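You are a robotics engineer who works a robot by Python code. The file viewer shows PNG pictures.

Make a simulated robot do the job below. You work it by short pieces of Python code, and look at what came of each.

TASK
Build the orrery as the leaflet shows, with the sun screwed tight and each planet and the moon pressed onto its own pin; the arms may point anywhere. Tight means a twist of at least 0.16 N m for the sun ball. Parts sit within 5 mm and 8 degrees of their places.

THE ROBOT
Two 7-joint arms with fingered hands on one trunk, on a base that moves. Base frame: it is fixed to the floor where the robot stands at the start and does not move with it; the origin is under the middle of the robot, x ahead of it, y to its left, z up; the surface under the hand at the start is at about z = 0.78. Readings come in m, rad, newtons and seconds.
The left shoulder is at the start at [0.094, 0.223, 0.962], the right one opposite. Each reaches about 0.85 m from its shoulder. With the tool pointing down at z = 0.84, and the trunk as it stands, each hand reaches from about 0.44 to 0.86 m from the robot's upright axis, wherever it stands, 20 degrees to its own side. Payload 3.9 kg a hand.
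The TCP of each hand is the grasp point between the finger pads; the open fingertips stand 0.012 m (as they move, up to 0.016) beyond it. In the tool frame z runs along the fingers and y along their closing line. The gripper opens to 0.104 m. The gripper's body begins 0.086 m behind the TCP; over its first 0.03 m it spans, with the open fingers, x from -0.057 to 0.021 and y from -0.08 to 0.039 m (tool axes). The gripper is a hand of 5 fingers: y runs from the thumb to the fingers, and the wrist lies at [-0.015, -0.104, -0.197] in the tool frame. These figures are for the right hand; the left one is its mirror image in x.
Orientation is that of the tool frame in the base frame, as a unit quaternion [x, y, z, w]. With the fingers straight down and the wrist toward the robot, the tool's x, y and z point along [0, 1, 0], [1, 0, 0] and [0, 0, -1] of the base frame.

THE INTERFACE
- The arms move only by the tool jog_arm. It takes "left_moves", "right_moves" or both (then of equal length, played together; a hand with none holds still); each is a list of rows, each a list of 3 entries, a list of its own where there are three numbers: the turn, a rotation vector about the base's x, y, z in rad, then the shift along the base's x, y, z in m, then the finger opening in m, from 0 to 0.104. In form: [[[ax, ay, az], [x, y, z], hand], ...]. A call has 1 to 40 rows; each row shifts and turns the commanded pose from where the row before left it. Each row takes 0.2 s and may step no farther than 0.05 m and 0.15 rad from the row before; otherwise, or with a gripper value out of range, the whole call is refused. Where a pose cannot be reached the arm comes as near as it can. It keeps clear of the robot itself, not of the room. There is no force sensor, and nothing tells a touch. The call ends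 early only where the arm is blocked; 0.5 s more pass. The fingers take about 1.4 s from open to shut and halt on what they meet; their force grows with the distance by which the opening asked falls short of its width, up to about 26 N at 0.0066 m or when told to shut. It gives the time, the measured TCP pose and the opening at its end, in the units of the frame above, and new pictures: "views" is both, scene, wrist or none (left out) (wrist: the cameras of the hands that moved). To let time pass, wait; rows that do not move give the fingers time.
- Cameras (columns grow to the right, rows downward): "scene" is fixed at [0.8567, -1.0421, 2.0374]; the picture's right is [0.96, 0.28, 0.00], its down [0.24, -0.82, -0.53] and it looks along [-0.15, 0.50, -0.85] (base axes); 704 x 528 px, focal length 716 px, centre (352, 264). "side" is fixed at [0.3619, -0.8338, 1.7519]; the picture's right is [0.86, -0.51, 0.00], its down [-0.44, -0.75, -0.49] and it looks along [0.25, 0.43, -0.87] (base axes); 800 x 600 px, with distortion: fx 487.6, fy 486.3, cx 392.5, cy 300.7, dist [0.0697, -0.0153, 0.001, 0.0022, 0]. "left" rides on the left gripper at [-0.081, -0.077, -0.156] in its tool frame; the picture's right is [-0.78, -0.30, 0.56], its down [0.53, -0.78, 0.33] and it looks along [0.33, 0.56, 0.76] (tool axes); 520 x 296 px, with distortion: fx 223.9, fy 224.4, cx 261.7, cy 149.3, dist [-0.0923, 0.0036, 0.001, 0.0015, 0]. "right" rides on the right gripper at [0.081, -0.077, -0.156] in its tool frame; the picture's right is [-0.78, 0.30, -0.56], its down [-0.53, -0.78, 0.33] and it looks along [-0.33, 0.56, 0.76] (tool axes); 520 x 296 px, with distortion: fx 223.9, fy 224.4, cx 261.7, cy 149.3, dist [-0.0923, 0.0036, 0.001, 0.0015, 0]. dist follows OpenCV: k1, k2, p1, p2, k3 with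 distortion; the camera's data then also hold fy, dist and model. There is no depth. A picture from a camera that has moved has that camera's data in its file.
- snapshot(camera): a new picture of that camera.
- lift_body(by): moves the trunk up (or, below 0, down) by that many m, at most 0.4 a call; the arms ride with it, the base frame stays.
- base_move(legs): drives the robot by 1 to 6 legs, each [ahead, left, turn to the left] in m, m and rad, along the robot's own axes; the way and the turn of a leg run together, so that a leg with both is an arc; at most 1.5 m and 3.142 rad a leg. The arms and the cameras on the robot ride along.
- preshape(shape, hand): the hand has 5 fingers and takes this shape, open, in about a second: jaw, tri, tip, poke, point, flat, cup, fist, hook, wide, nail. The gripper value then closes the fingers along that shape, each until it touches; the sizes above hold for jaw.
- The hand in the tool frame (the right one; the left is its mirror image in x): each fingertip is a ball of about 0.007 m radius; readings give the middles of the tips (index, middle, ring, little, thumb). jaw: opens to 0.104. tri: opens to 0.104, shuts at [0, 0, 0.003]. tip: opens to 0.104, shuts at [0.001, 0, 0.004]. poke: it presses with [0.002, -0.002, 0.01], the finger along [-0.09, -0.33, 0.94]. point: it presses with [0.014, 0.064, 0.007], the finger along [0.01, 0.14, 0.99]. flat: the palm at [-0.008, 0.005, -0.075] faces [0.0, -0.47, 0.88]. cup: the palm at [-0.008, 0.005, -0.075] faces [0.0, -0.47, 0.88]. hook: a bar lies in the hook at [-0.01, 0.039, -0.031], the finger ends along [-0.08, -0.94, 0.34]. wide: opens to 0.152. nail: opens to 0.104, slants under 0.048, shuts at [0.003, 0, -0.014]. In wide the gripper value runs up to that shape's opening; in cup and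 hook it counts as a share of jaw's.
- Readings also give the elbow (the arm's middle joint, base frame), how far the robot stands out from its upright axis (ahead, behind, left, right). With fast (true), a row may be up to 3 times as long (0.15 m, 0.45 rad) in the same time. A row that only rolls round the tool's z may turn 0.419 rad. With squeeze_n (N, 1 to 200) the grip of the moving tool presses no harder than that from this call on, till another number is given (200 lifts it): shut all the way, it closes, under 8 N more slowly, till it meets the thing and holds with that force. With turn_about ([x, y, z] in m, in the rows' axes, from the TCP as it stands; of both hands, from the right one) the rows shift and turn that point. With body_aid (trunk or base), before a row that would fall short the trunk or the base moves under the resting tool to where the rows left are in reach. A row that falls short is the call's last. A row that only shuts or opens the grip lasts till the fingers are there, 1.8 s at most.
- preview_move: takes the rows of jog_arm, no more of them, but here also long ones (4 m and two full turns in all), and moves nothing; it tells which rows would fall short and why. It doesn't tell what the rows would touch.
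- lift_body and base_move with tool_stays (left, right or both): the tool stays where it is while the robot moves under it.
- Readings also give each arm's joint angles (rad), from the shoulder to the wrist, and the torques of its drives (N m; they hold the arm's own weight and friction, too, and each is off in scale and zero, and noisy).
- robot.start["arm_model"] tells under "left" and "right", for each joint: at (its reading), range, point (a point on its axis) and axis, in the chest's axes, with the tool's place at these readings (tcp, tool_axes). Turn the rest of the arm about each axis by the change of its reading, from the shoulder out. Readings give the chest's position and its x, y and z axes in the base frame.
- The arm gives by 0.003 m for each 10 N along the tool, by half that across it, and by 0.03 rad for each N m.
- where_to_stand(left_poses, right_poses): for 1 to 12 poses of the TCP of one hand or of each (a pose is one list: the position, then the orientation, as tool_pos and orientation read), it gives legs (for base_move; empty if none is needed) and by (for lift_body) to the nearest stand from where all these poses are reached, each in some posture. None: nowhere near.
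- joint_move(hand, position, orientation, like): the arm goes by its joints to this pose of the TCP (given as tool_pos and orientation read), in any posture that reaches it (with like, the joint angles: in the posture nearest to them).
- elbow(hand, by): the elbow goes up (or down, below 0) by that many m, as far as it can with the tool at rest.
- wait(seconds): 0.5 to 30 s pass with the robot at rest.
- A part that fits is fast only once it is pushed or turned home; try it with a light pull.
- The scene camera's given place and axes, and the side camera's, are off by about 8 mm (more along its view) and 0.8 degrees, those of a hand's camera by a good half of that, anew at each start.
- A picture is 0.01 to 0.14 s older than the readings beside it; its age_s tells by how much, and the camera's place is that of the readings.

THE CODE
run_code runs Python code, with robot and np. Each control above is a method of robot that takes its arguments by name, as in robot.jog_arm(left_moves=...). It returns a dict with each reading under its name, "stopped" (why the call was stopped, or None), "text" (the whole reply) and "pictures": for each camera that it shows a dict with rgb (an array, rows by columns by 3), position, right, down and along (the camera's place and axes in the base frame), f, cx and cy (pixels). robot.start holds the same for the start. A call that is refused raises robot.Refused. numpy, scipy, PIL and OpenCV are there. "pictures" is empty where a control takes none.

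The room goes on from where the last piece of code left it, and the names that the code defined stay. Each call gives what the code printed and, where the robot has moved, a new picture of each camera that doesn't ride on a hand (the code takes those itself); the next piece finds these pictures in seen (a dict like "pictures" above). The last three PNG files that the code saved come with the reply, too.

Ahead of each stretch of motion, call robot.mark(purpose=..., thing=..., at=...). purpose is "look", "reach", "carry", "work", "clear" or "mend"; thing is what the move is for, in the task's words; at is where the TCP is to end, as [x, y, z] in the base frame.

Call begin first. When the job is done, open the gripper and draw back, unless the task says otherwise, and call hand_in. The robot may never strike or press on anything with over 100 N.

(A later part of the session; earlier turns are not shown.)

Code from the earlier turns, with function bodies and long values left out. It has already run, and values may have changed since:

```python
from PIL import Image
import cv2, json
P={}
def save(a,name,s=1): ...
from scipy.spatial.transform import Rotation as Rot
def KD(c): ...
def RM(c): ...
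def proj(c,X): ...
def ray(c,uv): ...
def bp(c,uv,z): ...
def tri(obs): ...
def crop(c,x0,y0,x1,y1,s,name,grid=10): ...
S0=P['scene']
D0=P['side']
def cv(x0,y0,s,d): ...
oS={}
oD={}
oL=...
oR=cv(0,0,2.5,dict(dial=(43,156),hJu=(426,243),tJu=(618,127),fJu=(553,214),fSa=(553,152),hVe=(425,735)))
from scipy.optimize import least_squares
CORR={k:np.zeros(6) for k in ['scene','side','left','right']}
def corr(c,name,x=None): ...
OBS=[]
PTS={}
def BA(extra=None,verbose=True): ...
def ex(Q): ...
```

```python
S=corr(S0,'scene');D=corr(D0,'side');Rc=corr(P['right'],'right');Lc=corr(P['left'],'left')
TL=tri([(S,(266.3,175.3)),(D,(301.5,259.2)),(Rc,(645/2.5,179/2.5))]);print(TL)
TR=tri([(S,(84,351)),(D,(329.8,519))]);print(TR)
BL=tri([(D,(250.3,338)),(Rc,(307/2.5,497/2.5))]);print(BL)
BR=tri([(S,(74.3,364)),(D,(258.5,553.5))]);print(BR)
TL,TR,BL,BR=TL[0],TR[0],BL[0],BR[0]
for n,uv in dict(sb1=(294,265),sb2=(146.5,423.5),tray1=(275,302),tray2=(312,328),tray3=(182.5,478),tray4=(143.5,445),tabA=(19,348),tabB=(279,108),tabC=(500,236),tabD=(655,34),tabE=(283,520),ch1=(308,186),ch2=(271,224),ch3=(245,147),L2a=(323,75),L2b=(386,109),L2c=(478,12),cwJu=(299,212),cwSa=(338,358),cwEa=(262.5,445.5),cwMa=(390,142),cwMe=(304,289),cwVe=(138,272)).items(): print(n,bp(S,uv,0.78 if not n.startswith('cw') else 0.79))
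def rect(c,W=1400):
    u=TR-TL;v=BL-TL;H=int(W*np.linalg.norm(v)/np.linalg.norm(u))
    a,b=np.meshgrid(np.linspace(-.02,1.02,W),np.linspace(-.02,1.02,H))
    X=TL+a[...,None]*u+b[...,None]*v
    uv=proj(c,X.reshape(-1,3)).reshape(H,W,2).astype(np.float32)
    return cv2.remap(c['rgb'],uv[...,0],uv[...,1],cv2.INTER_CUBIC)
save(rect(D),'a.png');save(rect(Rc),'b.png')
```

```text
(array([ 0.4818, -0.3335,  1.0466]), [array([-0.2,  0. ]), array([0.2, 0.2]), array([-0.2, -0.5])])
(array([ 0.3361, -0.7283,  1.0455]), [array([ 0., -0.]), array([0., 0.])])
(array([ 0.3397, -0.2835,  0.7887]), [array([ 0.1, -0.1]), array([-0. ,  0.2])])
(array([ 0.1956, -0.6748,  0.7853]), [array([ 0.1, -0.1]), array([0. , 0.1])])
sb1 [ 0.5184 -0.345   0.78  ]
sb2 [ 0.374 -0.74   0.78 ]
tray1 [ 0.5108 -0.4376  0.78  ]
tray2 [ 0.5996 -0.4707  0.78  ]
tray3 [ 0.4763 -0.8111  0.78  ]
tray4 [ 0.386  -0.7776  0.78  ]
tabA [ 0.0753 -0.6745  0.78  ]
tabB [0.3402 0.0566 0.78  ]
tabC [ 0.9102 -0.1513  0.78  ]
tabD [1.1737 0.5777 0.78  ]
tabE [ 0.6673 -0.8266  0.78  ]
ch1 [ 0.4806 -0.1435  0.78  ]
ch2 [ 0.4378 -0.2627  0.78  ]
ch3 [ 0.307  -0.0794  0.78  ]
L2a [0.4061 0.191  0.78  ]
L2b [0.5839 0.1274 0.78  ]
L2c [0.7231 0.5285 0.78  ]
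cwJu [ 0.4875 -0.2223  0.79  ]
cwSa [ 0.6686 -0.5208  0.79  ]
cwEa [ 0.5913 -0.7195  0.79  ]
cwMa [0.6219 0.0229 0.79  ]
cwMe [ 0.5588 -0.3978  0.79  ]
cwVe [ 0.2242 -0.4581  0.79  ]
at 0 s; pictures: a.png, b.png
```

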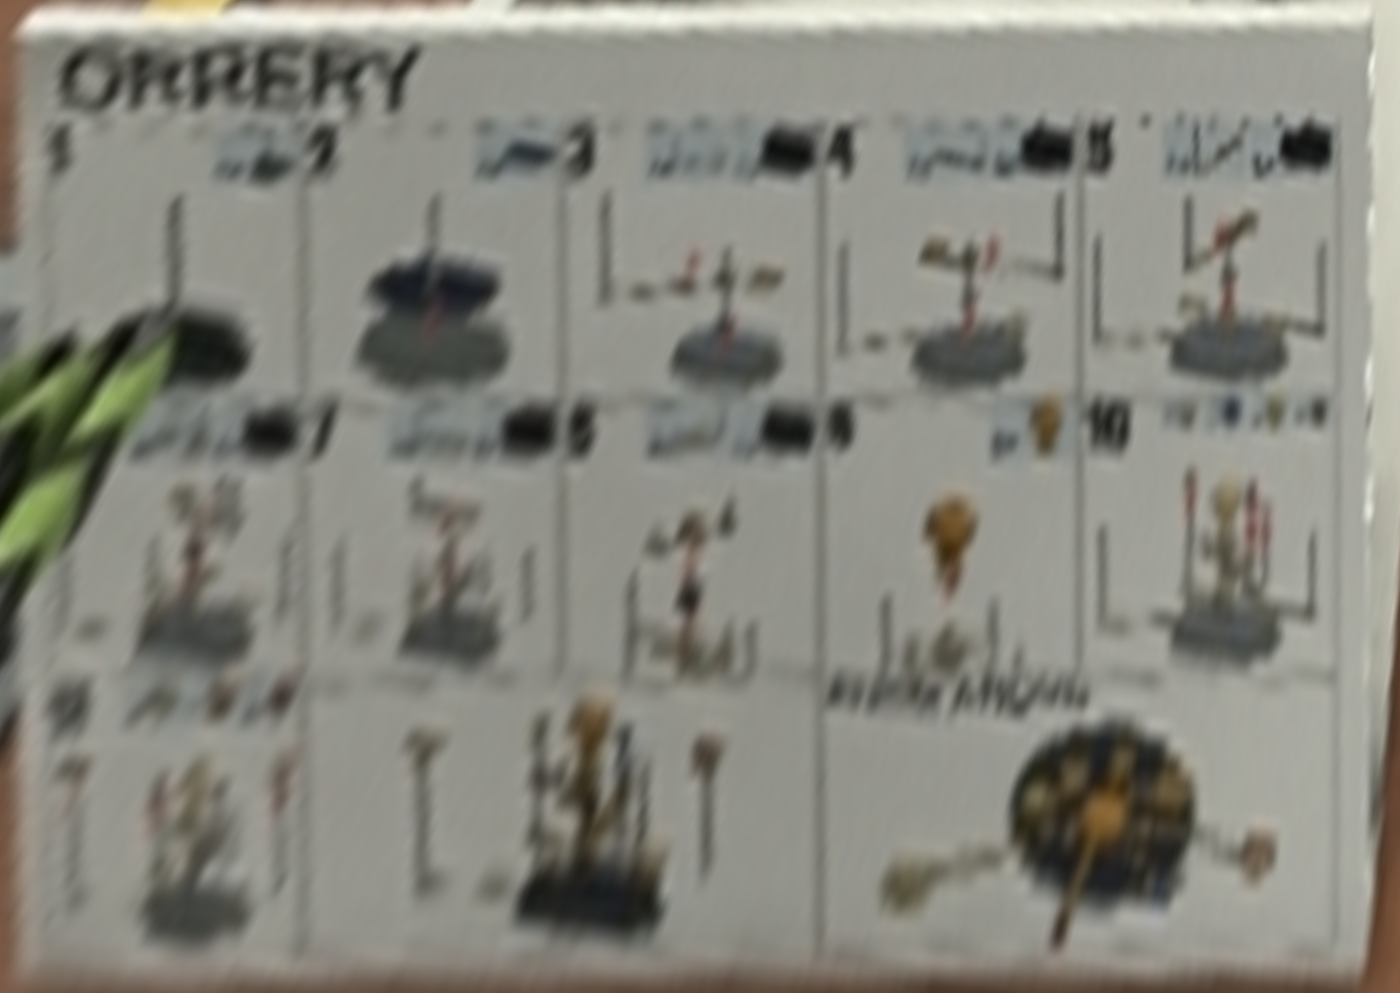

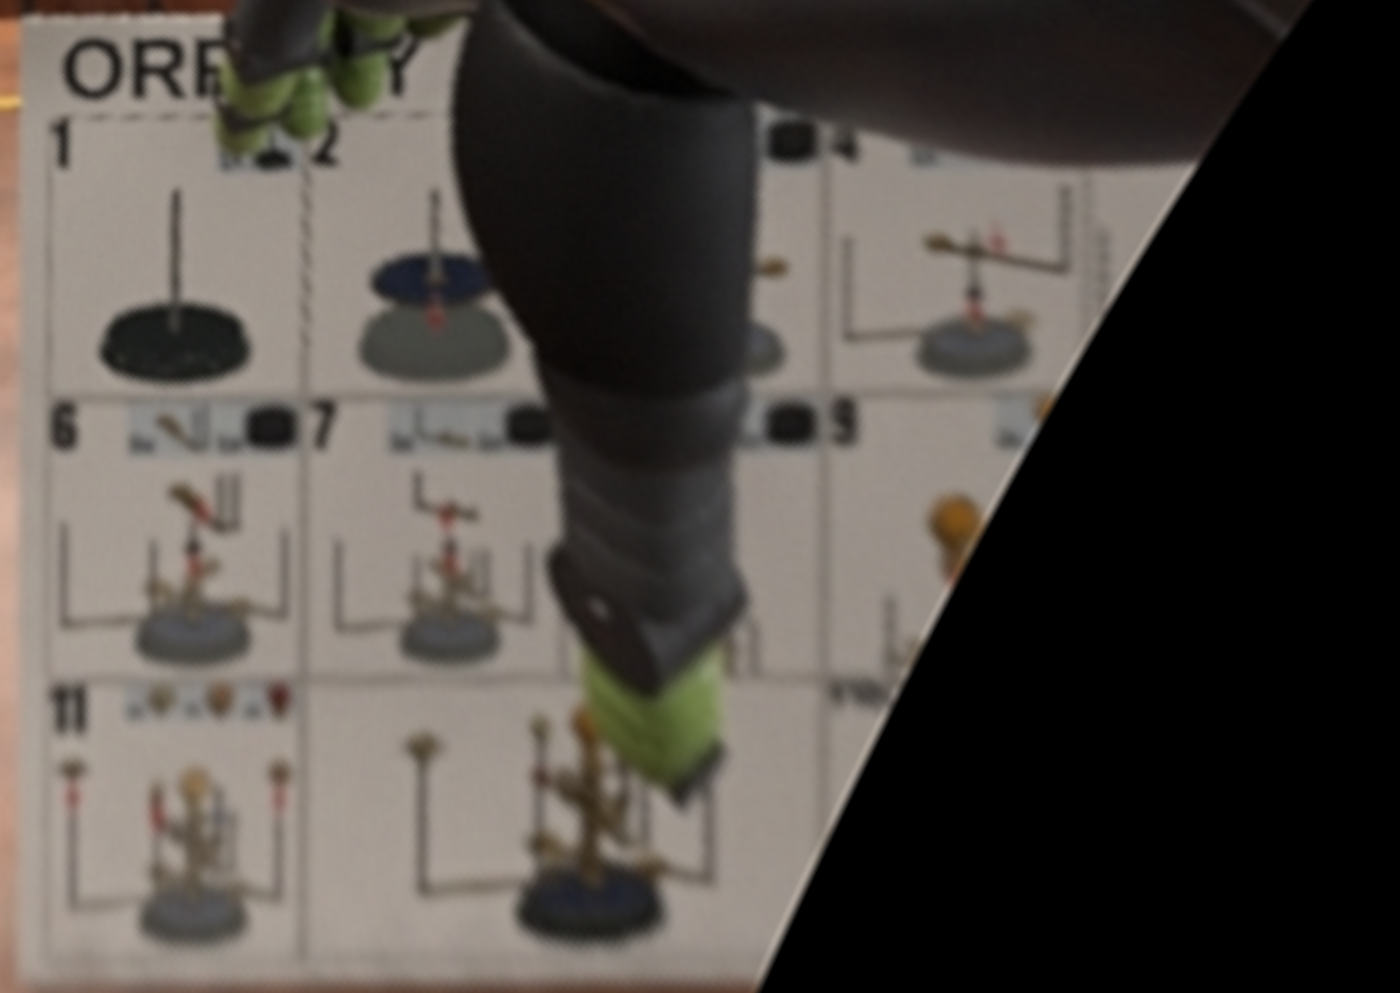

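```python
U=np.array([0.9395,-0.3425,0]);V=np.array([0.3425,0.9395,0]);Z=np.array([0,0,1.])
def uvz(p): p=np.array(p); return np.stack([p@U,p@V,p[...,2]],-1)
def xyz(u,v,z): return u*U+v*V+z*Z
for k in sorted(PTS): print(k,uvz(PTS[k]))
print('leaf',uvz(TL),uvz(TR),uvz(BL),uvz(BR))
for n,uv in dict(cab1=(400,65),cab2=(600,40),file=(660,235),leg=(623,265),stool=(650,310)).items(): print(n,uvz(bp(D,uv,0)))
print('tableleg',uvz(bp(S,(557,218),0)), 'basefront',uvz(bp(D,(190,480),0.2)),uvz(bp(D,(190,325),0.2)),uvz(bp(D,(75,470),0.2)))
r=robot.preview_move(right_moves=[[[0,0,0],[0.1,0.1,0.1],0.05],[[0,0,0],[0.3,0.2,-0.1],0.05],[[0,0,0],[0.3,0.,-0.1],0.05]])
print(r)
r=robot.where_to_stand(right_poses=[list(PTS['s6'])+[0.707,0.707,0,0],list(PTS['ptop'])+[0.707,0.707,0,0]])
print(r)
crop(D0,0,60,240,540,2,'a.png',grid=50)
crop(S0,0,0,340,330,3,'b.png',grid=50)
```

```text
bEa [ 0.7082 -0.4868  0.8065]
bJu [ 0.7083 -0.4418  0.8143]
bMa [ 0.7083 -0.3511  0.8035]
bMe [ 0.7083 -0.306   0.8023]
bMo [ 0.7083 -0.5321  0.8018]
bSa [ 0.7085 -0.2546  0.8108]
bSu [ 0.7087 -0.5855  0.8375]
bVe [ 0.7082 -0.3961  0.8051]
dial [0.4147 0.1433 0.7977]
fJu [ 0.7486 -0.0673  0.7818]
fMa [0.5763 0.3987 0.782 ]
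fSa [ 0.8064 -0.0086  0.7821]
hEa [ 0.7968 -0.4282  0.7931]
hJu [ 0.6085 -0.0403  0.793 ]
hMa [0.5767 0.2839 0.7931]
hMe [ 0.6972 -0.1779  0.7931]
hSa [ 0.8067 -0.195   0.7931]
hVe [ 0.3694 -0.3132  0.7933]
pbot [0.7456 0.1964 0.8095]
ptop [0.7453 0.1966 0.9759]
s1 [ 0.6508 -0.2809  0.8003]
s2 [ 0.6591 -0.3226  0.8002]
s3 [ 0.6509 -0.3954  0.8002]
s4 [ 0.6673 -0.4667  0.8002]
s5 [ 0.6602 -0.5146  0.8002]
s6 [ 0.6416 -0.5633  0.8002]
tEa [ 0.7866 -0.3403  0.8637]
tJu [ 0.7485 -0.0672  0.9152]
tMa [0.5765 0.3986 0.8882]
tMe [ 0.7382 -0.1721  0.8134]
tMo [ 0.7625 -0.3436  0.8637]
tSa [ 0.8063 -0.0087  0.941 ]
tVe [ 0.3692 -0.2513  0.8421]
leaf [ 0.5669 -0.1483  1.0466] [ 0.5652 -0.5691  1.0455] [ 0.4163 -0.15    0.7887] [ 0.4149 -0.567   0.7853]
cab1 [1.1491 1.8278 0.    ]
cab2 [2.3219 1.8218 0.    ]
file [2.0452 0.4449 0.    ]
leg [1.8245 0.3242 0.    ]
stool [ 1.8383  0.0986 -0.    ]
tableleg [0.8697 0.8853 0.    ] basefront [ 0.095 -0.28   0.2  ] [0.0823 0.2489 0.2   ] [-0.2349 -0.1832  0.2   ]
{'stopped': None, 'text': 'right hand would fall short: row 2, 3 (row 2: joint 2 at its end (1 is at the shoulder); short by 0.198 m and 0.0 rad; no clear posture reaches the last pose from here; it does with the base 0.45 m ahead and 0.0 to the left and the trunk moved by 0.15; with body_aid the robot looks for a place from which the rows are in reach)\nright fingertips at the last pose, as now bent (base frame): [[1.108, -0.073, 0.954], [1.109, -0.09, 0.953], [1.109, -0.107, 0.957], [1.107, -0.122, 0.976], [0.991, -0.079, 0.955]]', 'right hand would fall short': 'row 2, 3 (row 2: joint 2 at its end (1 is at the shoulder); short by 0.198 m and 0.0 rad; no clear posture reaches the last pose from here; it does with the base 0.45 m ahead and 0.0 to the left and the trunk moved by 0.15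; with body_aid the robot looks for a place from which the rows are in reach)', 'right fingertips at the last pose, as now bent (base frame)': [[1.108, -0.073, 0.954], [1.109, -0.09, 0.953], [1.109, -0.107, 0.957], [1.107, -0.122, 0.976], [0.991, -0.079, 0.955]], 'pictures': {}}
{'stopped': None, 'text': 'legs: [[0.075, -0.075, 0.0], [0.0, 0.0, 0.262]]\nby: 0.0', 'legs': [[0.075, -0.075, 0.0], [0.0, 0.0, 0.262]], 'by': 0.0, 'pictures': {}}
at 0 s; pictures: scene, side, a.png, b.png
```

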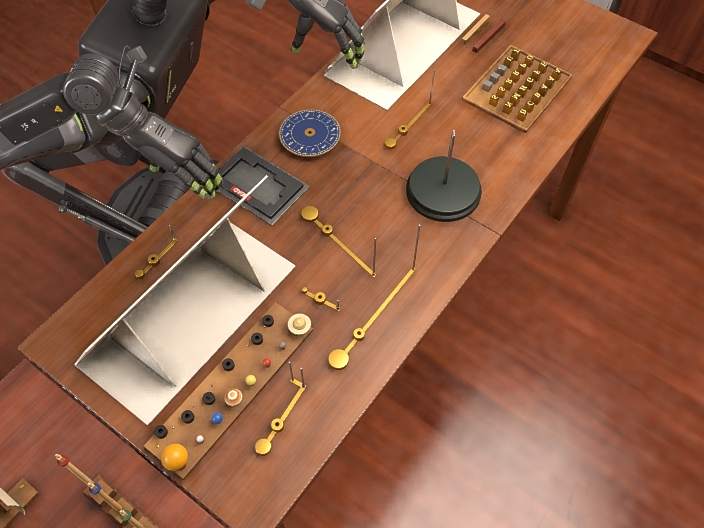

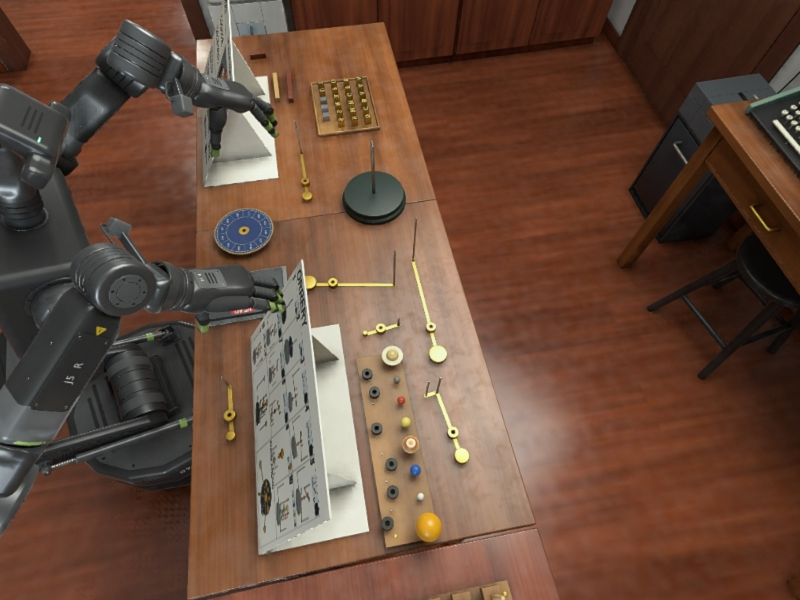

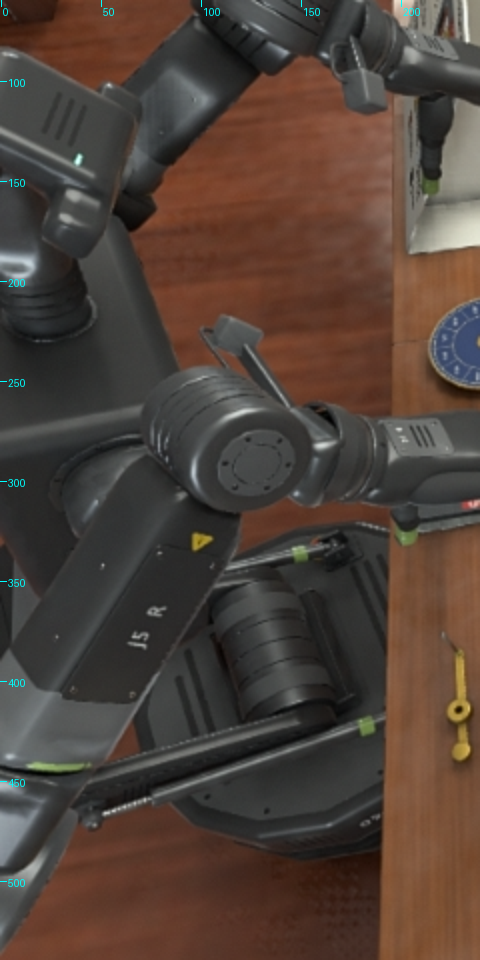

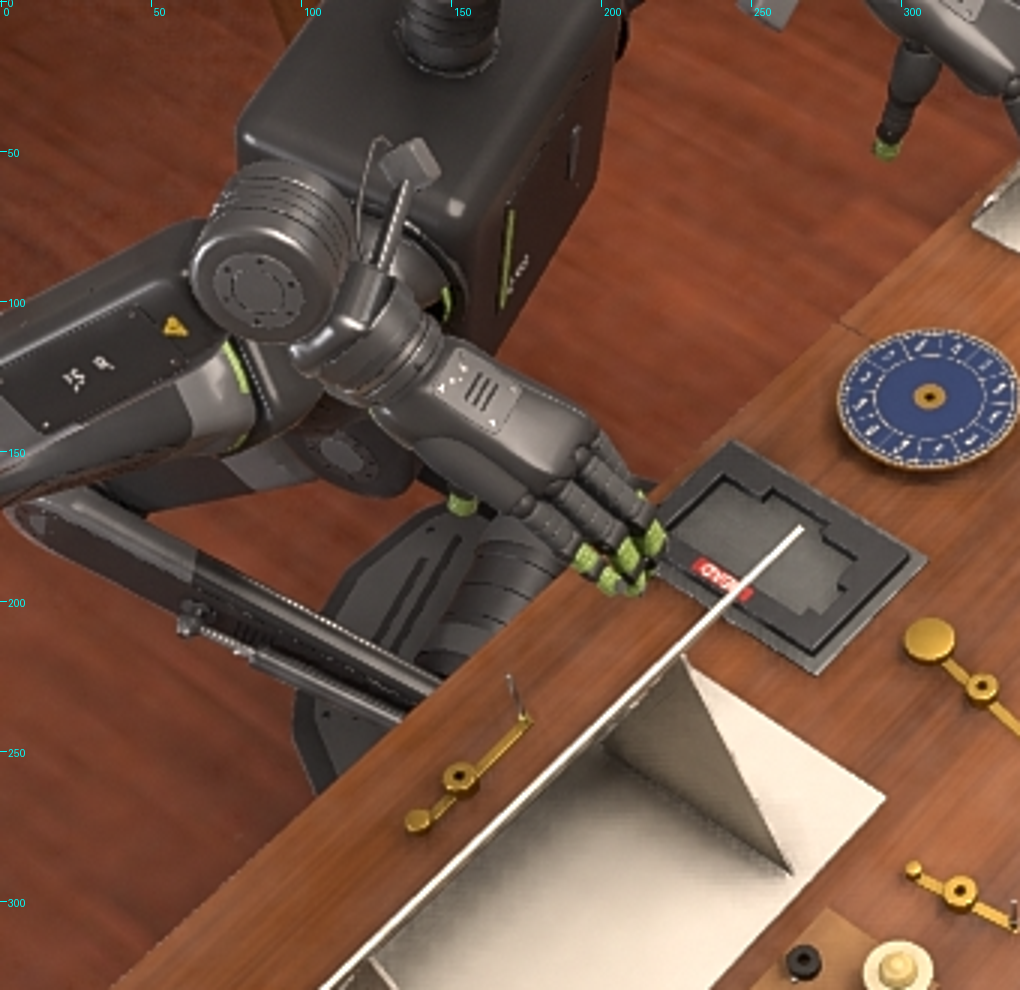

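```python
AM=robot.start['arm_model']
def rodr(a,t):
    a=np.array(a);K=np.array([[0,-a[2],a[1]],[a[2],0,-a[0]],[-a[1],a[0],0]])
    return np.eye(3)+np.sin(t)*K+(1-np.cos(t))*K@K
class Arm:
    def __init__(s,h):
        m=AM[h];s.h=h;s.q0=np.array(m['at']);s.rng=np.array(m['range']);s.p=np.array(m['point']);s.a=np.array(m['axis']);s.a/=np.linalg.norm(s.a,axis=1)[:,None]
        s.tcp=np.array(m['tcp']);u,_,vt=np.linalg.svd(np.array(m['tool_axes']).T);s.R=u@vt
    def fk(s,q,ch):
        cp,cR=ch;R=cR.copy();t=cp.copy();pts=[];ax=[]
        for i in range(7):
            pts.append(R@s.p[i]+t);ax.append(R@s.a[i])
            Ri=rodr(s.a[i],q[i]-s.q0[i]);t=t+R@(s.p[i]-Ri@s.p[i]);R=R@Ri
        return R@s.tcp+t,R@s.R,np.array(pts),np.array(ax)
    def ik(s,p,Rt,ch,q,n=60,null=None):
        q=np.array(q,float)
        for it in range(n):
            t,R,pts,ax=s.fk(q,ch)
            e=np.r_[p-t,0.3*Rot.from_matrix(Rt@R.T).as_rotvec()]
            if np.linalg.norm(e)<2e-4: break
            J=np.r_[np.cross(ax,t-pts).T,0.3*ax.T]
            free=np.ones(7)
            for _ in range(2):
                Jf=J*free;dq=Jf.T@np.linalg.solve(Jf@Jf.T+1e-4*np.eye(6),e)
                bad=((q+dq<s.rng[:,0]+.02)&(dq<0))|((q+dq>s.rng[:,1]-.02)&(dq>0))
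                if not bad.any():break
                free[bad]=0
            m=np.abs(dq).max()
            if m>0.4:dq*=0.4/m
            q=np.clip(q+dq,s.rng[:,0]+.02,s.rng[:,1]-.02)
        return q,np.linalg.norm(e)
ARM={h:Arm(h) for h in('left','right')}
def chest(r):
    u,_,vt=np.linalg.svd(np.array(r['chest axes']).T);return np.array(r['chest position']),u@vt
ST=robot.start;CH0=chest(ST)
from PIL import ImageDraw
def overlay(c,r,name,s=2):
    im=Image.fromarray(c['rgb']).resize((c['rgb'].shape[1]*s,c['rgb'].shape[0]*s),Image.BICUBIC);d=ImageDraw.Draw(im)
    for h in ARM:
        t,R,pts,ax=ARM[h].fk(np.array(r[h+'_joint angles']),chest(r))
        print(h,t,r[h+'_tool_pos'],pts[3],r[h+'_elbow'])
        L=np.r_[pts,[t]];uv=(proj(c,L)+.5)*s
        d.line([tuple(x) for x in uv],fill=(255,0,0))
        for X,x in zip(L,uv):
            rr=0.05*c['f']/np.linalg.norm(X-c['position'])*s
            d.ellipse([x[0]-rr,x[1]-rr,x[0]+rr,x[1]+rr],outline=(0,255,0))
    im.save(name)
overlay(S,ST,'a.png');overlay(D,ST,'b.png')
print(tri([(S,(152,70)),(D,(87,275))]))
print(tri([(S,(149,20)),(D,(25,222))]))
```

```text
left [ 0.4995 -0.0565  1.0825] [0.5005, -0.0577, 1.0825] [0.3828 0.2133 1.1157] [0.3815, 0.2145, 1.1169]
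right [ 0.349  -0.3789  1.0563] [0.3511, -0.3814, 1.0559] [-0.0042 -0.4973  1.1144] [-0.0061, -0.4966, 1.1159]
left [ 0.4995 -0.0565  1.0825] [0.5005, -0.0577, 1.0825] [0.3828 0.2133 1.1157] [0.3815, 0.2145, 1.1169]
right [ 0.349  -0.3789  1.0563] [0.3511, -0.3814, 1.0559] [-0.0042 -0.4973  1.1144] [-0.0061, -0.4966, 1.1159]
(array([ 0.1373, -0.106 ,  0.9777]), [array([-0.6,  4.9]), array([-3.3, -4.8])])
(array([0.0895, 0.0068, 1.021 ]), [array([-0.2, -1.9]), array([1.8, 1.7])])
at 0 s; pictures: a.png, b.png
```

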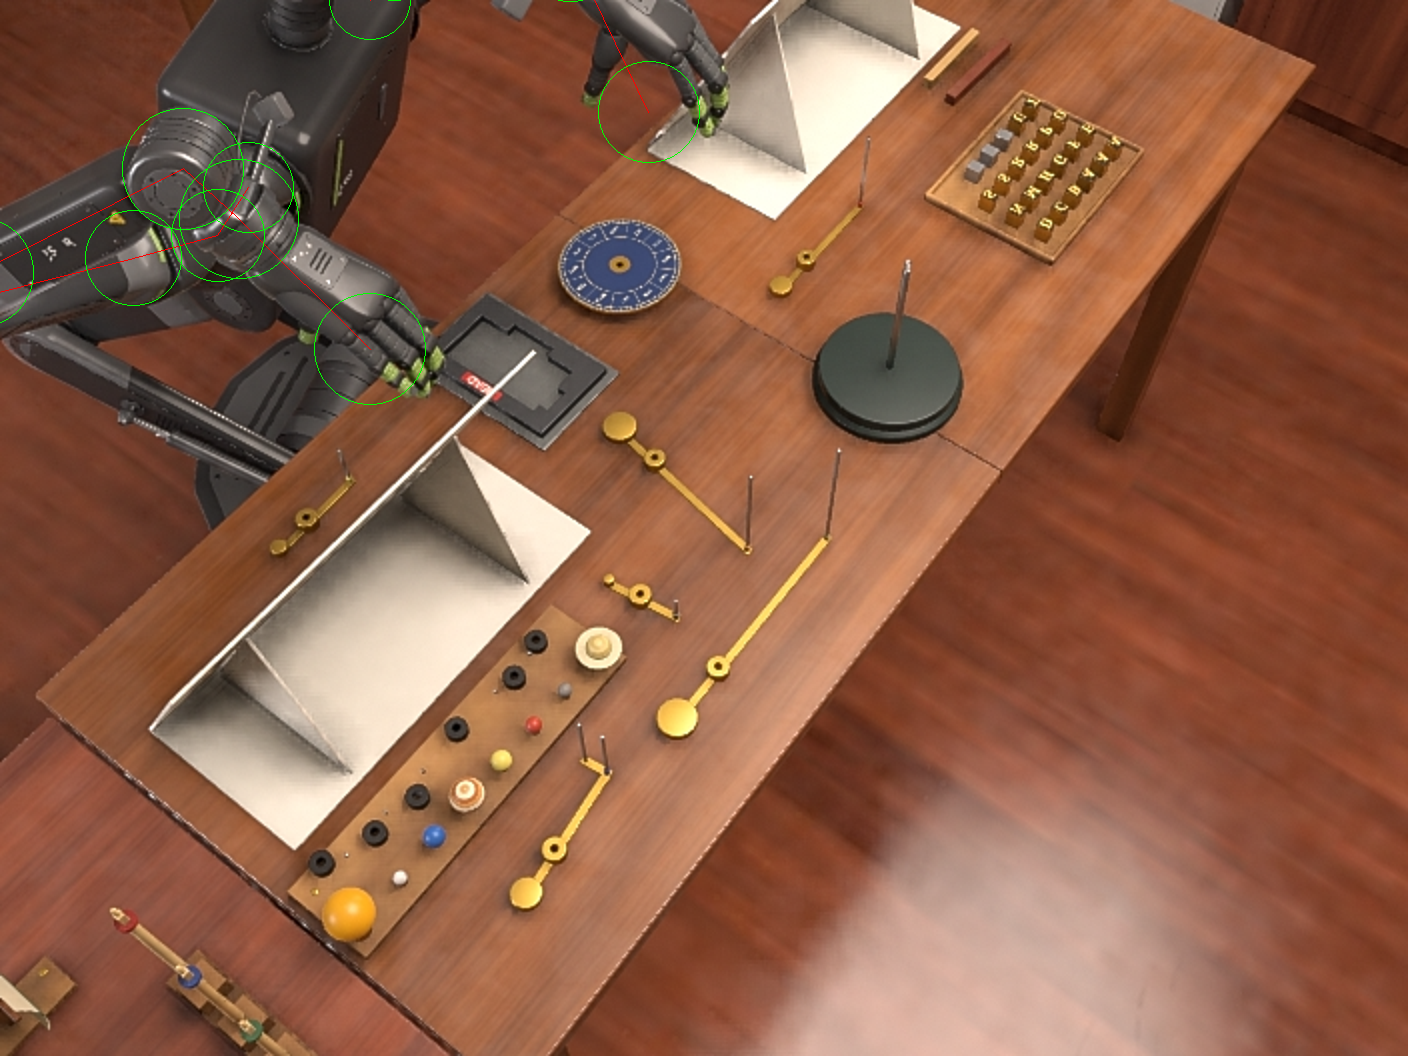

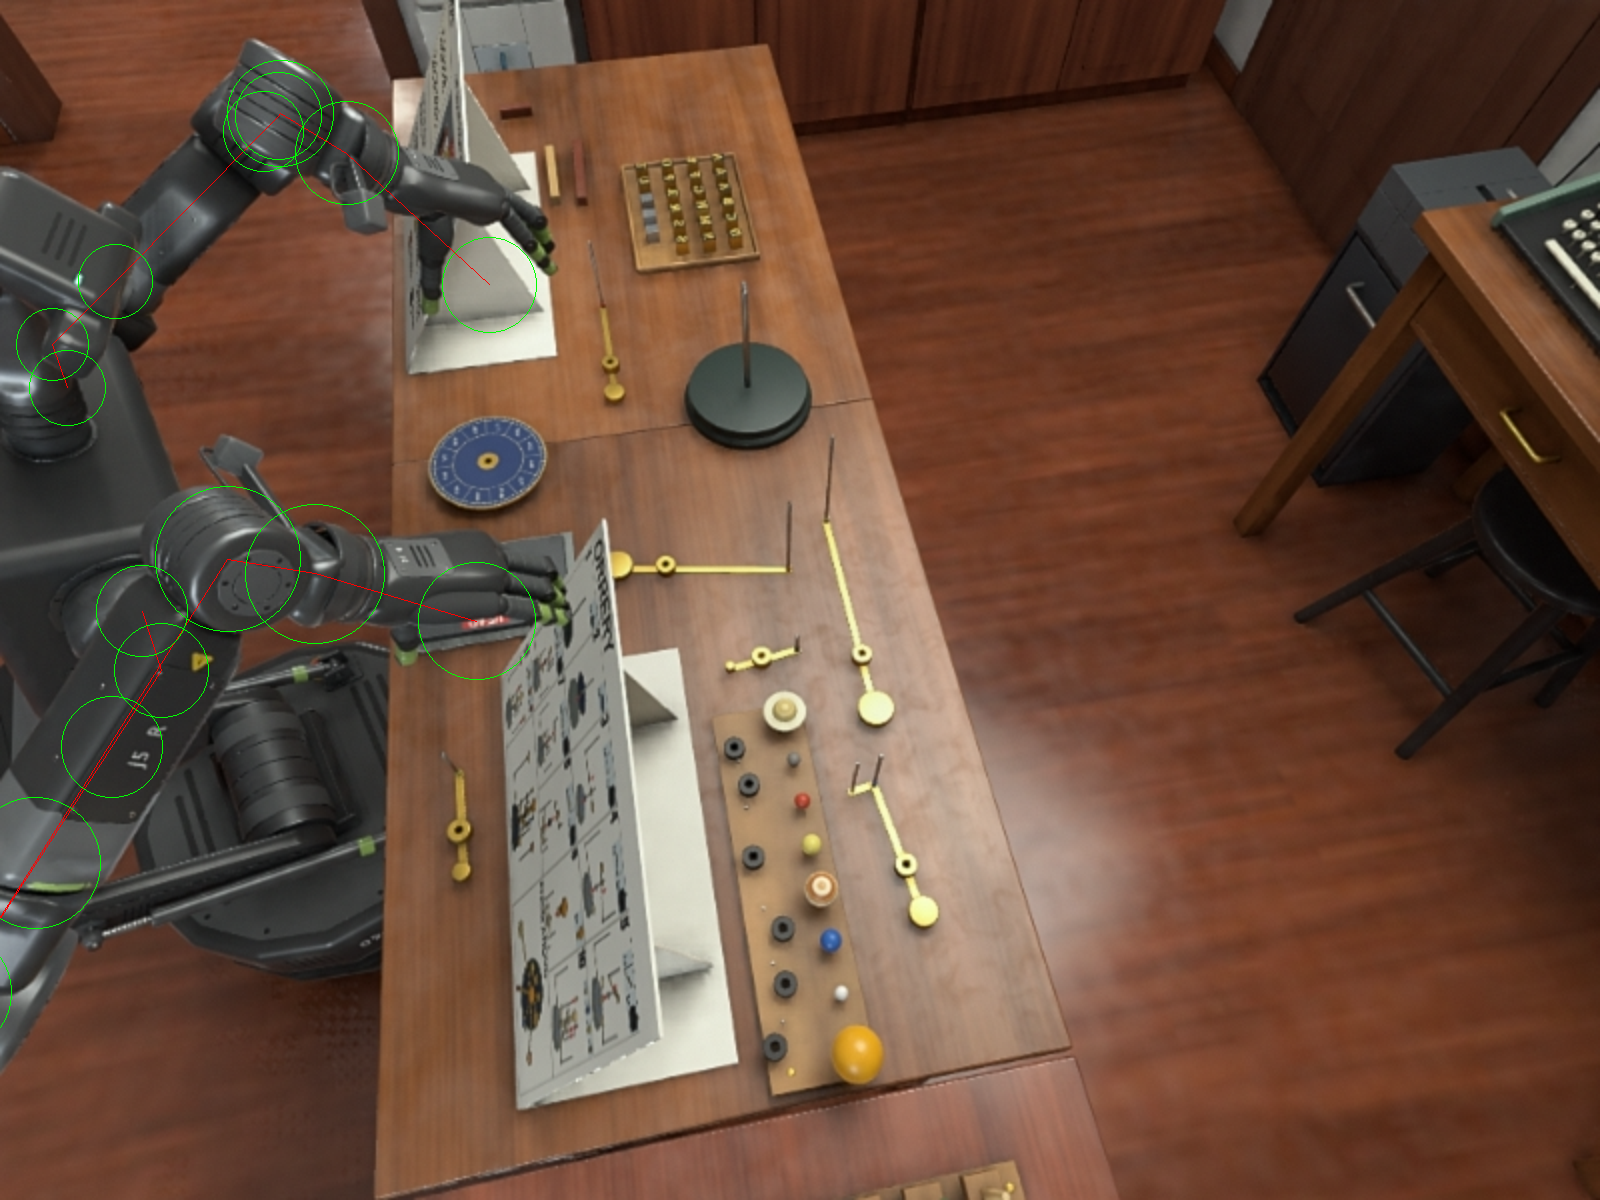

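```python
import time
def toolR(h,yaw,tilt=0.,pitch=0.):
    # yaw: direction of tool y (thumb->fingers) from U toward V, deg; tilt about tool y, index side down; pitch about tool x
    a=np.radians(yaw);y=np.cos(a)*U+np.sin(a)*V;y/=np.linalg.norm(y);z=-Z;x=np.cross(y,z)
    R=np.c_[x,y,z];sg=1 if h=='right' else -1
    return R@Rot.from_euler('y',-sg*np.radians(tilt)).as_matrix()@Rot.from_euler('x',np.radians(pitch)).as_matrix()
print(toolR('right',20,30),toolR('left',20,30))
def plate_d(p,u0,z0,u1,z1,v0,v1):
    q=uvz(p);d=np.array([u1-u0,z1-z0]);t=np.clip(((q[:,0]-u0)*d[0]+(q[:,2]-z0)*d[1])/(d@d),0,1)
    dv=np.maximum(0,np.maximum(v0-q[:,1],q[:,1]-v1))
    return np.sqrt((q[:,0]-u0-t*d[0])**2+(q[:,2]-z0-t*d[1])**2+dv**2)
def spheres(h,q,ch):
    t,R,pts,ax=ARM[h].fk(q,ch);sg=1 if h=='right' else -1
    C=[];r=[]
    for a in np.linspace(0.3,1,5):C.append(pts[1]+a*(pts[3]-pts[1]));r.append(0.06)
    for a in np.linspace(0.1,.9,7):C.append(pts[3]+a*(pts[5]-pts[3]));r.append(0.055)
    for a in(-.02,.02):C.append(pts[5]+a*ax[5]);r.append(0.055)
    for c,rr in [((-.015,-.071,-.153),.045),((-.015,-.045,-.118),.04),((-.017,-.01,-.09),.042),((-.017,.02,-.06),.04),((.081,-.077,-.156),.028),((.04,-.077,-.156),.02),((0,-.04,-.05),.018)]:
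        C.append(t+R@(np.array(c)*[sg,1,1]));r.append(rr)
    return np.array(C),np.array(r)
L2=tri([(S,(387,0)),(D,(232,30))]);print('L2?',L2)
def clear(h,q,ch):
    C,r=spheres(h,q,ch)
    d=np.minimum(plate_d(C,0.415,0.785,0.567,1.047,-0.57,-0.148),plate_d(C,0.315,0.785,0.467,1.047,0.318,0.745))
    for vv in(-0.225,-0.495): d=np.minimum(d,plate_d(C,0.53,0.97,0.6,0.785,vv,vv))
    return (d-r).min()
def mkchest(u,v,hd,z,pitch=17.,xo=0.057):
    a=np.arctan2(U[1],U[0])+np.radians(hd);Rz=Rot.from_euler('z',a).as_matrix()
    return xyz(u,v,z)+Rz@[xo,0,0],Rz@Rot.from_euler('y',np.radians(pitch)).as_matrix()
def sweep(h,p,Rt,ch,n=24):
    # analytic-ish sweep over elbow swivel
    A=ARM[h];out=[]
    sh=ch[0]+ch[1]@A.p[1];sg=1 if h=='right' else -1
    w=p+Rt@np.array([-.015*sg,-.104,-.197])
    if np.linalg.norm(w-sh)>0.63: return out
    rs=np.random.RandomState(0)
    for i in range(n):
        q0=A.rng[:,0]+rs.rand(7)*(A.rng[:,1]-A.rng[:,0])
        q,e=A.ik(p,Rt,ch,q0,30)
        if e<1e-3: out.append(q)
    return out
t0=time.time()
ch=mkchest(0.15,-0.25,0,1.2)
for k in['s1','s6','bSu','hEa']:
  for yaw in(-120,-90,-60,-30):
    for tilt in (0,30):
        qs=sweep('left',PTS[k],toolR('left',yaw,tilt),ch,12)
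        if qs:
            c=[clear('left',q,ch) for q in qs];print(k,yaw,tilt,len(qs),np.round([min(c),max(c)],3),qs[int(np.argmax(c))].round(2))
print(time.time()-t0)
```

```text
[[ 0.0004  1.     -0.0003]
 [ 0.866  -0.0005 -0.5   ]
 [-0.5     0.     -0.866 ]] [[ 0.0004  1.      0.0003]
 [ 0.866  -0.0005  0.5   ]
 [ 0.5     0.     -0.866 ]]
L2? (array([0.5802, 0.0662, 1.1765]), [array([ -2.9, -18.9]), array([13.5, 17. ])])
s1 -120 0 4 [-0.022  0.042] [ 1.69  0.22 -1.93  1.23 -0.89  0.92  1.71]
s1 -120 30 6 [-0.029  0.015] [ 1.13  0.48 -1.25  1.66 -1.79  0.85  1.78]
s1 -90 0 3 [-0.047  0.011] [ 1.75  0.34 -2.02  1.51 -1.22  0.5   2.46]
s1 -90 30 5 [-0.046 -0.031] [ 1.57  0.46 -1.91  1.85 -2.69  0.6  -2.91]
s1 -60 0 3 [-0.05  -0.007] [ 1.51  0.44 -1.73  1.71 -2.22  0.72 -2.69]
s1 -60 30 2 [-0.054 -0.049] [ 0.39 -0.12 -0.6   1.87 -0.15 -1.21 -0.65]
s1 -30 0 4 [-0.047 -0.045] [ 0.48 -0.17 -0.47  1.81 -0.04 -1.4  -0.05]
s1 -30 30 5 [-0.051 -0.048] [ 0.34 -0.35 -0.61  1.71  2.42  1.27  2.97]
s6 -120 30 2 [-0.05  -0.048] [ 1.17 -0.38 -1.22  0.84  1.08 -0.81 -1.32]
hEa -90 30 3 [-0.049 -0.012] [ 1.67 -0.21 -2.16  0.8   1.78 -0.24 -0.7 ]
hEa -60 30 7 [-0.055 -0.029] [ 1.67 -0.34 -2.19  0.8   0.88 -0.58  0.6 ]
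hEa -30 0 6 [-0.053 -0.022] [ 1.62 -0.32 -2.    0.62 -1.88  0.62 -2.41]
3.376267671585083
at 0 s; pictures: none, as the robot has not moved
```

```python
I0=(np.zeros(3),np.eye(3))
for h in ARM:
    t,R,pts,ax=ARM[h].fk(np.zeros(7),I0);print(h,t);print(R);print(np.c_[pts,ax])
```

```text
left [ 0.0045  0.2083 -0.8505]
[[ 0.0007  0.7995 -0.6006]
 [ 1.     -0.0018 -0.0012]
 [-0.0021 -0.6006 -0.7995]]
[[ 0.0385  0.1555  0.     -0.0006 -1.      0.0019]
 [ 0.0386  0.225  -0.0001  1.     -0.0006  0.0015]
 [ 0.0387  0.2249 -0.0984 -0.0015  0.0019  1.    ]
 [ 0.0591  0.2244 -0.3277 -0.0006 -1.      0.002 ]
 [ 0.0392  0.2242 -0.4245 -0.0016  0.002   1.    ]
 [ 0.0396  0.2238 -0.6301 -0.0008 -1.      0.002 ]
 [ 0.0396  0.2236 -0.6851 -0.0014  0.0021  1.    ]]
right [ 0.0042 -0.2077 -0.8498]
[[ 0.0006  0.7995 -0.6006]
 [ 1.     -0.0017 -0.0012]
 [-0.002  -0.6006 -0.7995]]
[[ 0.0383 -0.1516  0.0006 -0.0006 -1.      0.0019]
 [ 0.0383 -0.2211  0.0007 -1.      0.0005 -0.0015]
 [ 0.0384 -0.2214 -0.0976  0.0015 -0.002  -1.    ]
 [ 0.0587 -0.2218 -0.327  -0.0005 -1.      0.002 ]
 [ 0.039  -0.222  -0.4238  0.0015 -0.002  -1.    ]
 [ 0.0392 -0.2224 -0.6294 -0.0006 -1.      0.0019]
 [ 0.0393 -0.2225 -0.6843  0.0015 -0.0019 -1.    ]]
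at 0 s; pictures: none, as the robot has not moved
```

```python
import warnings;warnings.filterwarnings('ignore')
R00=np.array([[0,.7995,-.6006],[1,0,0],[0,-.6006,-.7995]]);_u,_,_v=np.linalg.svd(R00);R00=_u@_v
E0=np.array([.0204,0,-.3277]);F0=np.array([-.0195,0,-.3024])
_q4=np.linspace(0.13,2.51,500);_d4=np.array([np.linalg.norm(E0+rodr([0,-1,0],a)@F0) for a in _q4])
wrap=lambda a:(a+np.pi)%(2*np.pi)-np.pi
PSI=np.radians(np.arange(0,360,6))
HANDS=np.array([(-.015,-.071,-.153,.045),(-.015,-.045,-.118,.04),(-.017,-.01,-.09,.042),(-.017,.02,-.06,.04),(.081,-.077,-.156,.028),(.04,-.077,-.156,.02),(0,-.04,-.05,.018)])
def obst(C):
    sh=C.shape[:-1];C=C.reshape(-1,3)
    d=np.minimum(plate_d(C,0.415,0.785,0.567,1.047,-0.57,-0.148),plate_d(C,0.315,0.785,0.467,1.047,0.318,0.745))
    for vv in(-0.225,-0.495): d=np.minimum(d,plate_d(C,0.53,0.97,0.6,0.785,vv,vv))
    return d.reshape(sh)
def aik(h,p,Rt,ch):
    s=1 if h=='left' else -1;A=ARM[h]
    sh=ch[0]+ch[1]@A.p[1];w=p+Rt@np.array([.015*s,-.104,-.197])
    sw=ch[1].T@(w-sh);d=np.linalg.norm(sw)
    if d>_d4[0] or d<_d4[-1]: return None
    q4=np.interp(-d,-_d4,_q4);R4=rodr([0,-1,0],q4);w0=E0+R4@F0
    a=w0/np.linalg.norm(w0);b=sw/d;n=np.cross(a,b);Rr=rodr(n/np.linalg.norm(n),np.arctan2(np.linalg.norm(n),a@b))
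    R03=Rot.from_rotvec(PSI[:,None]*b).as_matrix()@Rr
    e=Rot.from_matrix(R03).as_euler('YXZ')
    R47=np.transpose(R03@R4,(0,2,1))@(ch[1].T@Rt@R00.T)
    g=Rot.from_matrix(R47).as_euler('ZYZ')
    el=sh+(R03@E0)@ch[1].T
    Q=[];EL=[]
    for e_ in(e,np.c_[e[:,0]+np.pi,np.pi-e[:,1],e[:,2]+np.pi]):
        for g_ in(g,np.c_[g[:,0]+np.pi,-g[:,1],g[:,2]+np.pi]):
            Q.append(wrap(np.c_[-e_[:,0],s*e_[:,1],s*e_[:,2],np.full(len(e),q4),s*g_[:,0],-g_[:,1],s*g_[:,2]]));EL.append(el)
    Q=np.concatenate(Q);EL=np.concatenate(EL)
    m=np.minimum(Q-A.rng[:,0],A.rng[:,1]-Q).min(1);ok=m>0.0
    if not ok.any(): return None
    Q=Q[ok];EL=EL[ok];m=m[ok]
    C=np.concatenate([sh+np.linspace(.3,1,5)[None,:,None]*(EL-sh)[:,None],EL[:,None]+np.linspace(.1,1,10)[None,:,None]*(w-EL)[:,None]],1)
    cl=(obst(C)-np.r_[[.06]*5,[.055]*9,.062]).min(1)
    ch_=(obst(p+(HANDS[:,:3]*[-s,1,1])@Rt.T)-HANDS[:,3]).min()
    return dict(Q=Q,EL=EL,m=m,cl=np.minimum(cl,ch_),d=d)
o=aik('left',np.array(ST['left_tool_pos']),Rot.from_quat(ST['left_orientation']).as_matrix(),CH0)
i=np.argmin(np.linalg.norm(o['Q']-ST['left_joint angles'],axis=1));print(o['Q'][i])
def best(h,p,ch,yaws,tilt=0,pitch=0,mm=0.12):
    b=(-1,None,None)
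    for y in yaws:
        o=aik(h,p,toolR(h,y,tilt,pitch),ch)
        if o is None or o['d']>0.615: continue
        ok=o['m']>mm
        if ok.any():
            i=np.argmax(np.where(ok,o['cl'],-9))
            if o['cl'][i]>b[0]: b=(o['cl'][i],y,o['Q'][i])
    return b
t0=time.time()
for h in('right','left'):
  for zc in(1.15,1.26):
    for hd in(-30,0,30):
      for v in(-0.4,-0.25,-0.1,0.05):
        ch=mkchest(0.15,v,hd,zc)
        res=[best(h,PTS[k],ch,range(-150,151,30)) for k in['s1','s4','s6','bMo','hEa','ptop']]
        if sum(x[0]>0 for x in res)>=4: print(h,zc,hd,v,[(round(x[0],3),x[1]) for x in res])
print(time.time()-t0)
```

```text
[ 2.3749  0.0447 -1.1268  1.3692  1.3295 -1.9637  1.2449]
right 1.15 0 -0.4 [(0.025, 120), (0.054, 120), (0.053, 90), (0.093, 120), (0.047, 60), (-1, None)]
right 1.15 0 -0.25 [(0.033, 150), (0.033, -150), (0.053, 90), (0.057, 90), (0.031, -90), (-1, None)]
right 1.15 0 -0.1 [(0.032, -150), (0.036, 150), (0.032, -150), (0.038, -120), (0.028, 60), (-1, None)]
right 1.15 0 0.05 [(0.033, 120), (0.029, -120), (0.012, -120), (0.022, -120), (0.03, -60), (0.187, 0)]
right 1.15 30 -0.4 [(0.044, 120), (0.068, 120), (0.053, 90), (0.093, 120), (0.097, 60), (-1, None)]
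right 1.15 30 -0.25 [(0.044, 120), (0.068, 120), (0.053, 90), (0.093, 120), (0.099, 90), (0.101, 60)]
right 1.15 30 -0.1 [(0.044, 120), (0.068, 120), (0.042, -120), (0.075, -120), (0.107, -90), (0.144, 30)]
right 1.15 30 0.05 [(0.044, 120), (0.036, 150), (0.042, -120), (0.075, -120), (0.095, -90), (0.165, -60)]
right 1.26 0 -0.4 [(0.024, 120), (0.053, 120), (0.053, 90), (0.086, 120), (0.047, 60), (-1, None)]
right 1.26 0 -0.25 [(0.039, 120), (0.047, 150), (0.053, 90), (0.054, 90), (0.041, 60), (-1, None)]
right 1.26 0 -0.1 [(0.033, 150), (0.034, 150), (0.036, -150), (0.047, -120), (0.042, -90), (-1, None)]
right 1.26 0 0.05 [(0.035, 120), (0.029, -120), (0.012, -120), (0.022, -90), (0.035, -60), (0.208, 60)]
right 1.26 30 -0.4 [(0.044, 120), (0.068, 120), (0.053, 90), (0.093, 120), (0.113, 90), (-1, None)]
right 1.26 30 -0.25 [(0.044, 120), (0.068, 120), (0.053, 90), (0.093, 120), (0.107, -120), (-1, None)]
right 1.26 30 -0.1 [(0.044, 120), (0.068, 120), (0.042, -120), (0.075, -120), (0.103, -90), (0.198, 60)]
right 1.26 30 0.05 [(0.044, 120), (0.033, -150), (0.042, -120), (0.073, -120), (0.096, -90), (0.22, -90)]
left 1.15 -30 -0.4 [(0.064, -150), (0.054, -120), (0.058, -150), (0.063, -120), (0.094, -60), (0.189, 30)]
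left 1.15 -30 -0.25 [(0.064, -150), (0.054, -120), (0.052, -120), (0.066, -90), (0.063, -30), (0.218, 60)]
left 1.15 -30 -0.1 [(0.064, -150), (0.035, -120), (-0.017, -90), (0.005, -60), (0.06, -60), (0.235, -150)]
left 1.15 0 -0.4 [(0.034, 150), (0.033, -120), (0.014, -120), (0.027, -90), (0.033, -60), (0.243, 60)]
left 1.26 -30 -0.4 [(0.064, -150), (0.054, -120), (0.069, -150), (0.107, -120), (0.113, -90), (0.242, 60)]
left 1.26 -30 -0.25 [(0.064, -150), (0.054, -120), (0.052, -120), (0.073, -120), (0.102, -90), (0.244, 60)]
left 1.26 -30 -0.1 [(0.064, -150), (0.034, -90), (-1, None), (-1, None), (0.034, -30), (0.267, -150)]
left 1.26 0 -0.4 [(0.044, -150), (0.033, -120), (0.003, -120), (0.026, -90), (0.038, -60), (0.244, 60)]
2.875842809677124
at 0 s; pictures: none, as the robot has not moved
```

```python
def tasks():
    T=[]
    for k in['s1','s2','s3']: T.append((k,PTS[k],range(60,151,15),25))
    for k in['s4','s6']: T.append((k,PTS[k],range(60,151,15),10))
    for k in['bMo','bSu','bSa']: T.append((k,PTS[k],range(45,151,15),0))
    T+= [('hSa',PTS['hSa'],[0],25),('hJu',PTS['hJu'],[79],25),('hJu2',PTS['hJu'],[-101],25),('hMa',PTS['hMa'],[0],25),('hEa',PTS['hEa'],[7],15),('hVe',PTS['hVe'],[0],10),('hMe',PTS['hMe'],[-82],0),
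      ('p_lo',PTS['pbot']+[0,0,.02],[30],25),('p_hi',PTS['ptop']+[0,0,.04],[30],25),('p_lo0',PTS['pbot']+[0,0,.02],[-20],25),('p_sun',PTS['ptop']+[0,0,.05],[0],0)]
    return T
T=tasks();print([t[0] for t in T])
for pitch,xo in((0,0.),(17,.057)):
  for zc in(1.08,1.16,1.25):
    for hd in(20,35):
      for v in(-0.25,-0.15,-0.05):
        ch=mkchest(0.15,v,hd,zc,pitch,xo)
        res=[best('right',p,ch,y,ti) for k,p,y,ti in T]
        print(pitch,zc,hd,v,' '.join('%4d'%(x[0]*1000) if x[0]>-1 else '   -' for x in res))
```

```text
['s1', 's2', 's3', 's4', 's6', 'bMo', 'bSu', 'bSa', 'hSa', 'hJu', 'hJu2', 'hMa', 'hEa', 'hVe', 'hMe', 'p_lo', 'p_hi', 'p_lo0', 'p_sun']
0 1.08 20 -0.25    4   19   21   42   46   56   84   35    3  -42    -    -   11    -   -6    -    -    -    -
0 1.08 20 -0.15   18   26   27   42   42   26   43   39   18  -42  -17    -   16    -    8    -    -    -    -
0 1.08 20 -0.05   28   30   21   23   13   -7    7   50   11  -42   19    -   22    -    4   81  137    -  156
0 1.08 35 -0.25   36   46   47   53   46   77   85   80   32  -44    -    -   34    -   24    -    -    -    -
0 1.08 35 -0.15   36   52   48   53   35   53   51   86   30  -42   21    -   38    -   29   47  111    -  118
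0 1.08 35 -0.05   36   51   42   48    6    8    2   85   49    -   28  -22   40    -   26   78  135    -  140
0 1.16 20 -0.25   22   22   28   48   46   54   89   55   11  -42    -    -    7    -   -1    -    -    -    -
0 1.16 20 -0.15   28   37   36   48   41   34   50   56   29  -42  -11    -   23    -   16    -    -    -    -
0 1.16 20 -0.05   36   39   30   29   13   -1   10   61   26  -42   37    -   30    -   17   95  137    -  198
0 1.16 35 -0.25   33   62   58   58   46   88  104   70   48  -42    -    -   46    -   29    -    -    -    -
0 1.16 35 -0.15   36   62   58   56   35   62   63   96   50  -42   42    -   46    -   35    -  137    -  160
0 1.16 35 -0.05   36   61   50   51    5   13   10   96   53  -42   60    -   49    -   29  101  137    -  175
0 1.25 20 -0.25   31   34   33   51   46   53   91   65    2  -42    -    -   24   17   -7    -    -    -    -
0 1.25 20 -0.15   33   36   34   48   36   26   52   70   29  -42    -    -   26    -   15    -    -    -    -
0 1.25 20 -0.05   35   38   22   15    7  -10    9   67   31  -42   46    -   29    -   21    -  137    -  217
0 1.25 35 -0.25   36   49   55   58   46   83  104   93   46  -42    -    -   36   17   26    -    -    -    -
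0 1.25 35 -0.15   36   58   55   55   35   47   58   89   56  -42   45    -   41    -   36    -  137    -  210
0 1.25 35 -0.05   36   56   43   39    0   -2   10   95   54  -42   80    -   47   17   36  131  137    -  217
17 1.08 20 -0.25   36   37   43   53   46   72   87   58   37  -42    -    -   26    -   23    -    -    -    -
17 1.08 20 -0.15   36   50   49   53   39   58   58   68   30  -42   18    -   34    -   30    -    -    -    -
17 1.08 20 -0.05   36   52   45   48   19   18   11   74   34    -   34    -   40    -   24   81  137    -  146
17 1.08 35 -0.25   36   64   62   58   46   77   86   83   13  -44   11    -   44    -   33    -    -    -    -
17 1.08 35 -0.15   36   67   61   58   36   59   57   85   49    -   19    -   52    -   31   43  104    -  109
17 1.08 35 -0.05   36   63   51   52   20   22   10   87   66    -   20  -22   53    -   36   62  113   71  111
17 1.16 20 -0.25   36   54   52   58   46   86  106   78   48  -42    -    -   41    -   29    -    -    -    -
17 1.16 20 -0.15   36   61   59   58   39   80   85   89   53  -42   39    -   43    -   37    -    -    -    -
17 1.16 20 -0.05   36   64   54   53   27   26   21   90   43  -42   66    -   50    -   33  103  137    -  182
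17 1.16 35 -0.25   36   68   69   58   46   98  113   96   57  -42   43    -   57    -   48    -    -    -    -
17 1.16 35 -0.15   36   68   69   58   38   86   90   96   71  -42   60    -   61    -   49   79  137    -  152
17 1.16 35 -0.05   36   68   66   58   30   30   16   96   70    -   63  -22   64    -   50  102  137  104  155
17 1.25 20 -0.25   36   49   52   58   46   91  112   96   47  -42    -    -   36   17   26    -    -    -    -
17 1.25 20 -0.15   36   62   59   58   36   75   80   90   58  -42   41    -   43    -   38    -    -    -    -
17 1.25 20 -0.05   36   64   53   53    7   16   16   96   54  -42   75    -   50    -   38  124  137    -  217
17 1.25 35 -0.25   36   68   69   58   46   99  119   96   71  -42   37    -   64   17   46    -    -    -    -
17 1.25 35 -0.15   36   68   69   58   38   79   82   96   73  -42   85    -   61    -   51  105  137    -  210
17 1.25 35 -0.05   36   68   64   53   -9    8   13   96   71  -42  100    -   64   17   46  131  137  142  213
at 0 s; pictures: none, as the robot has not moved
```

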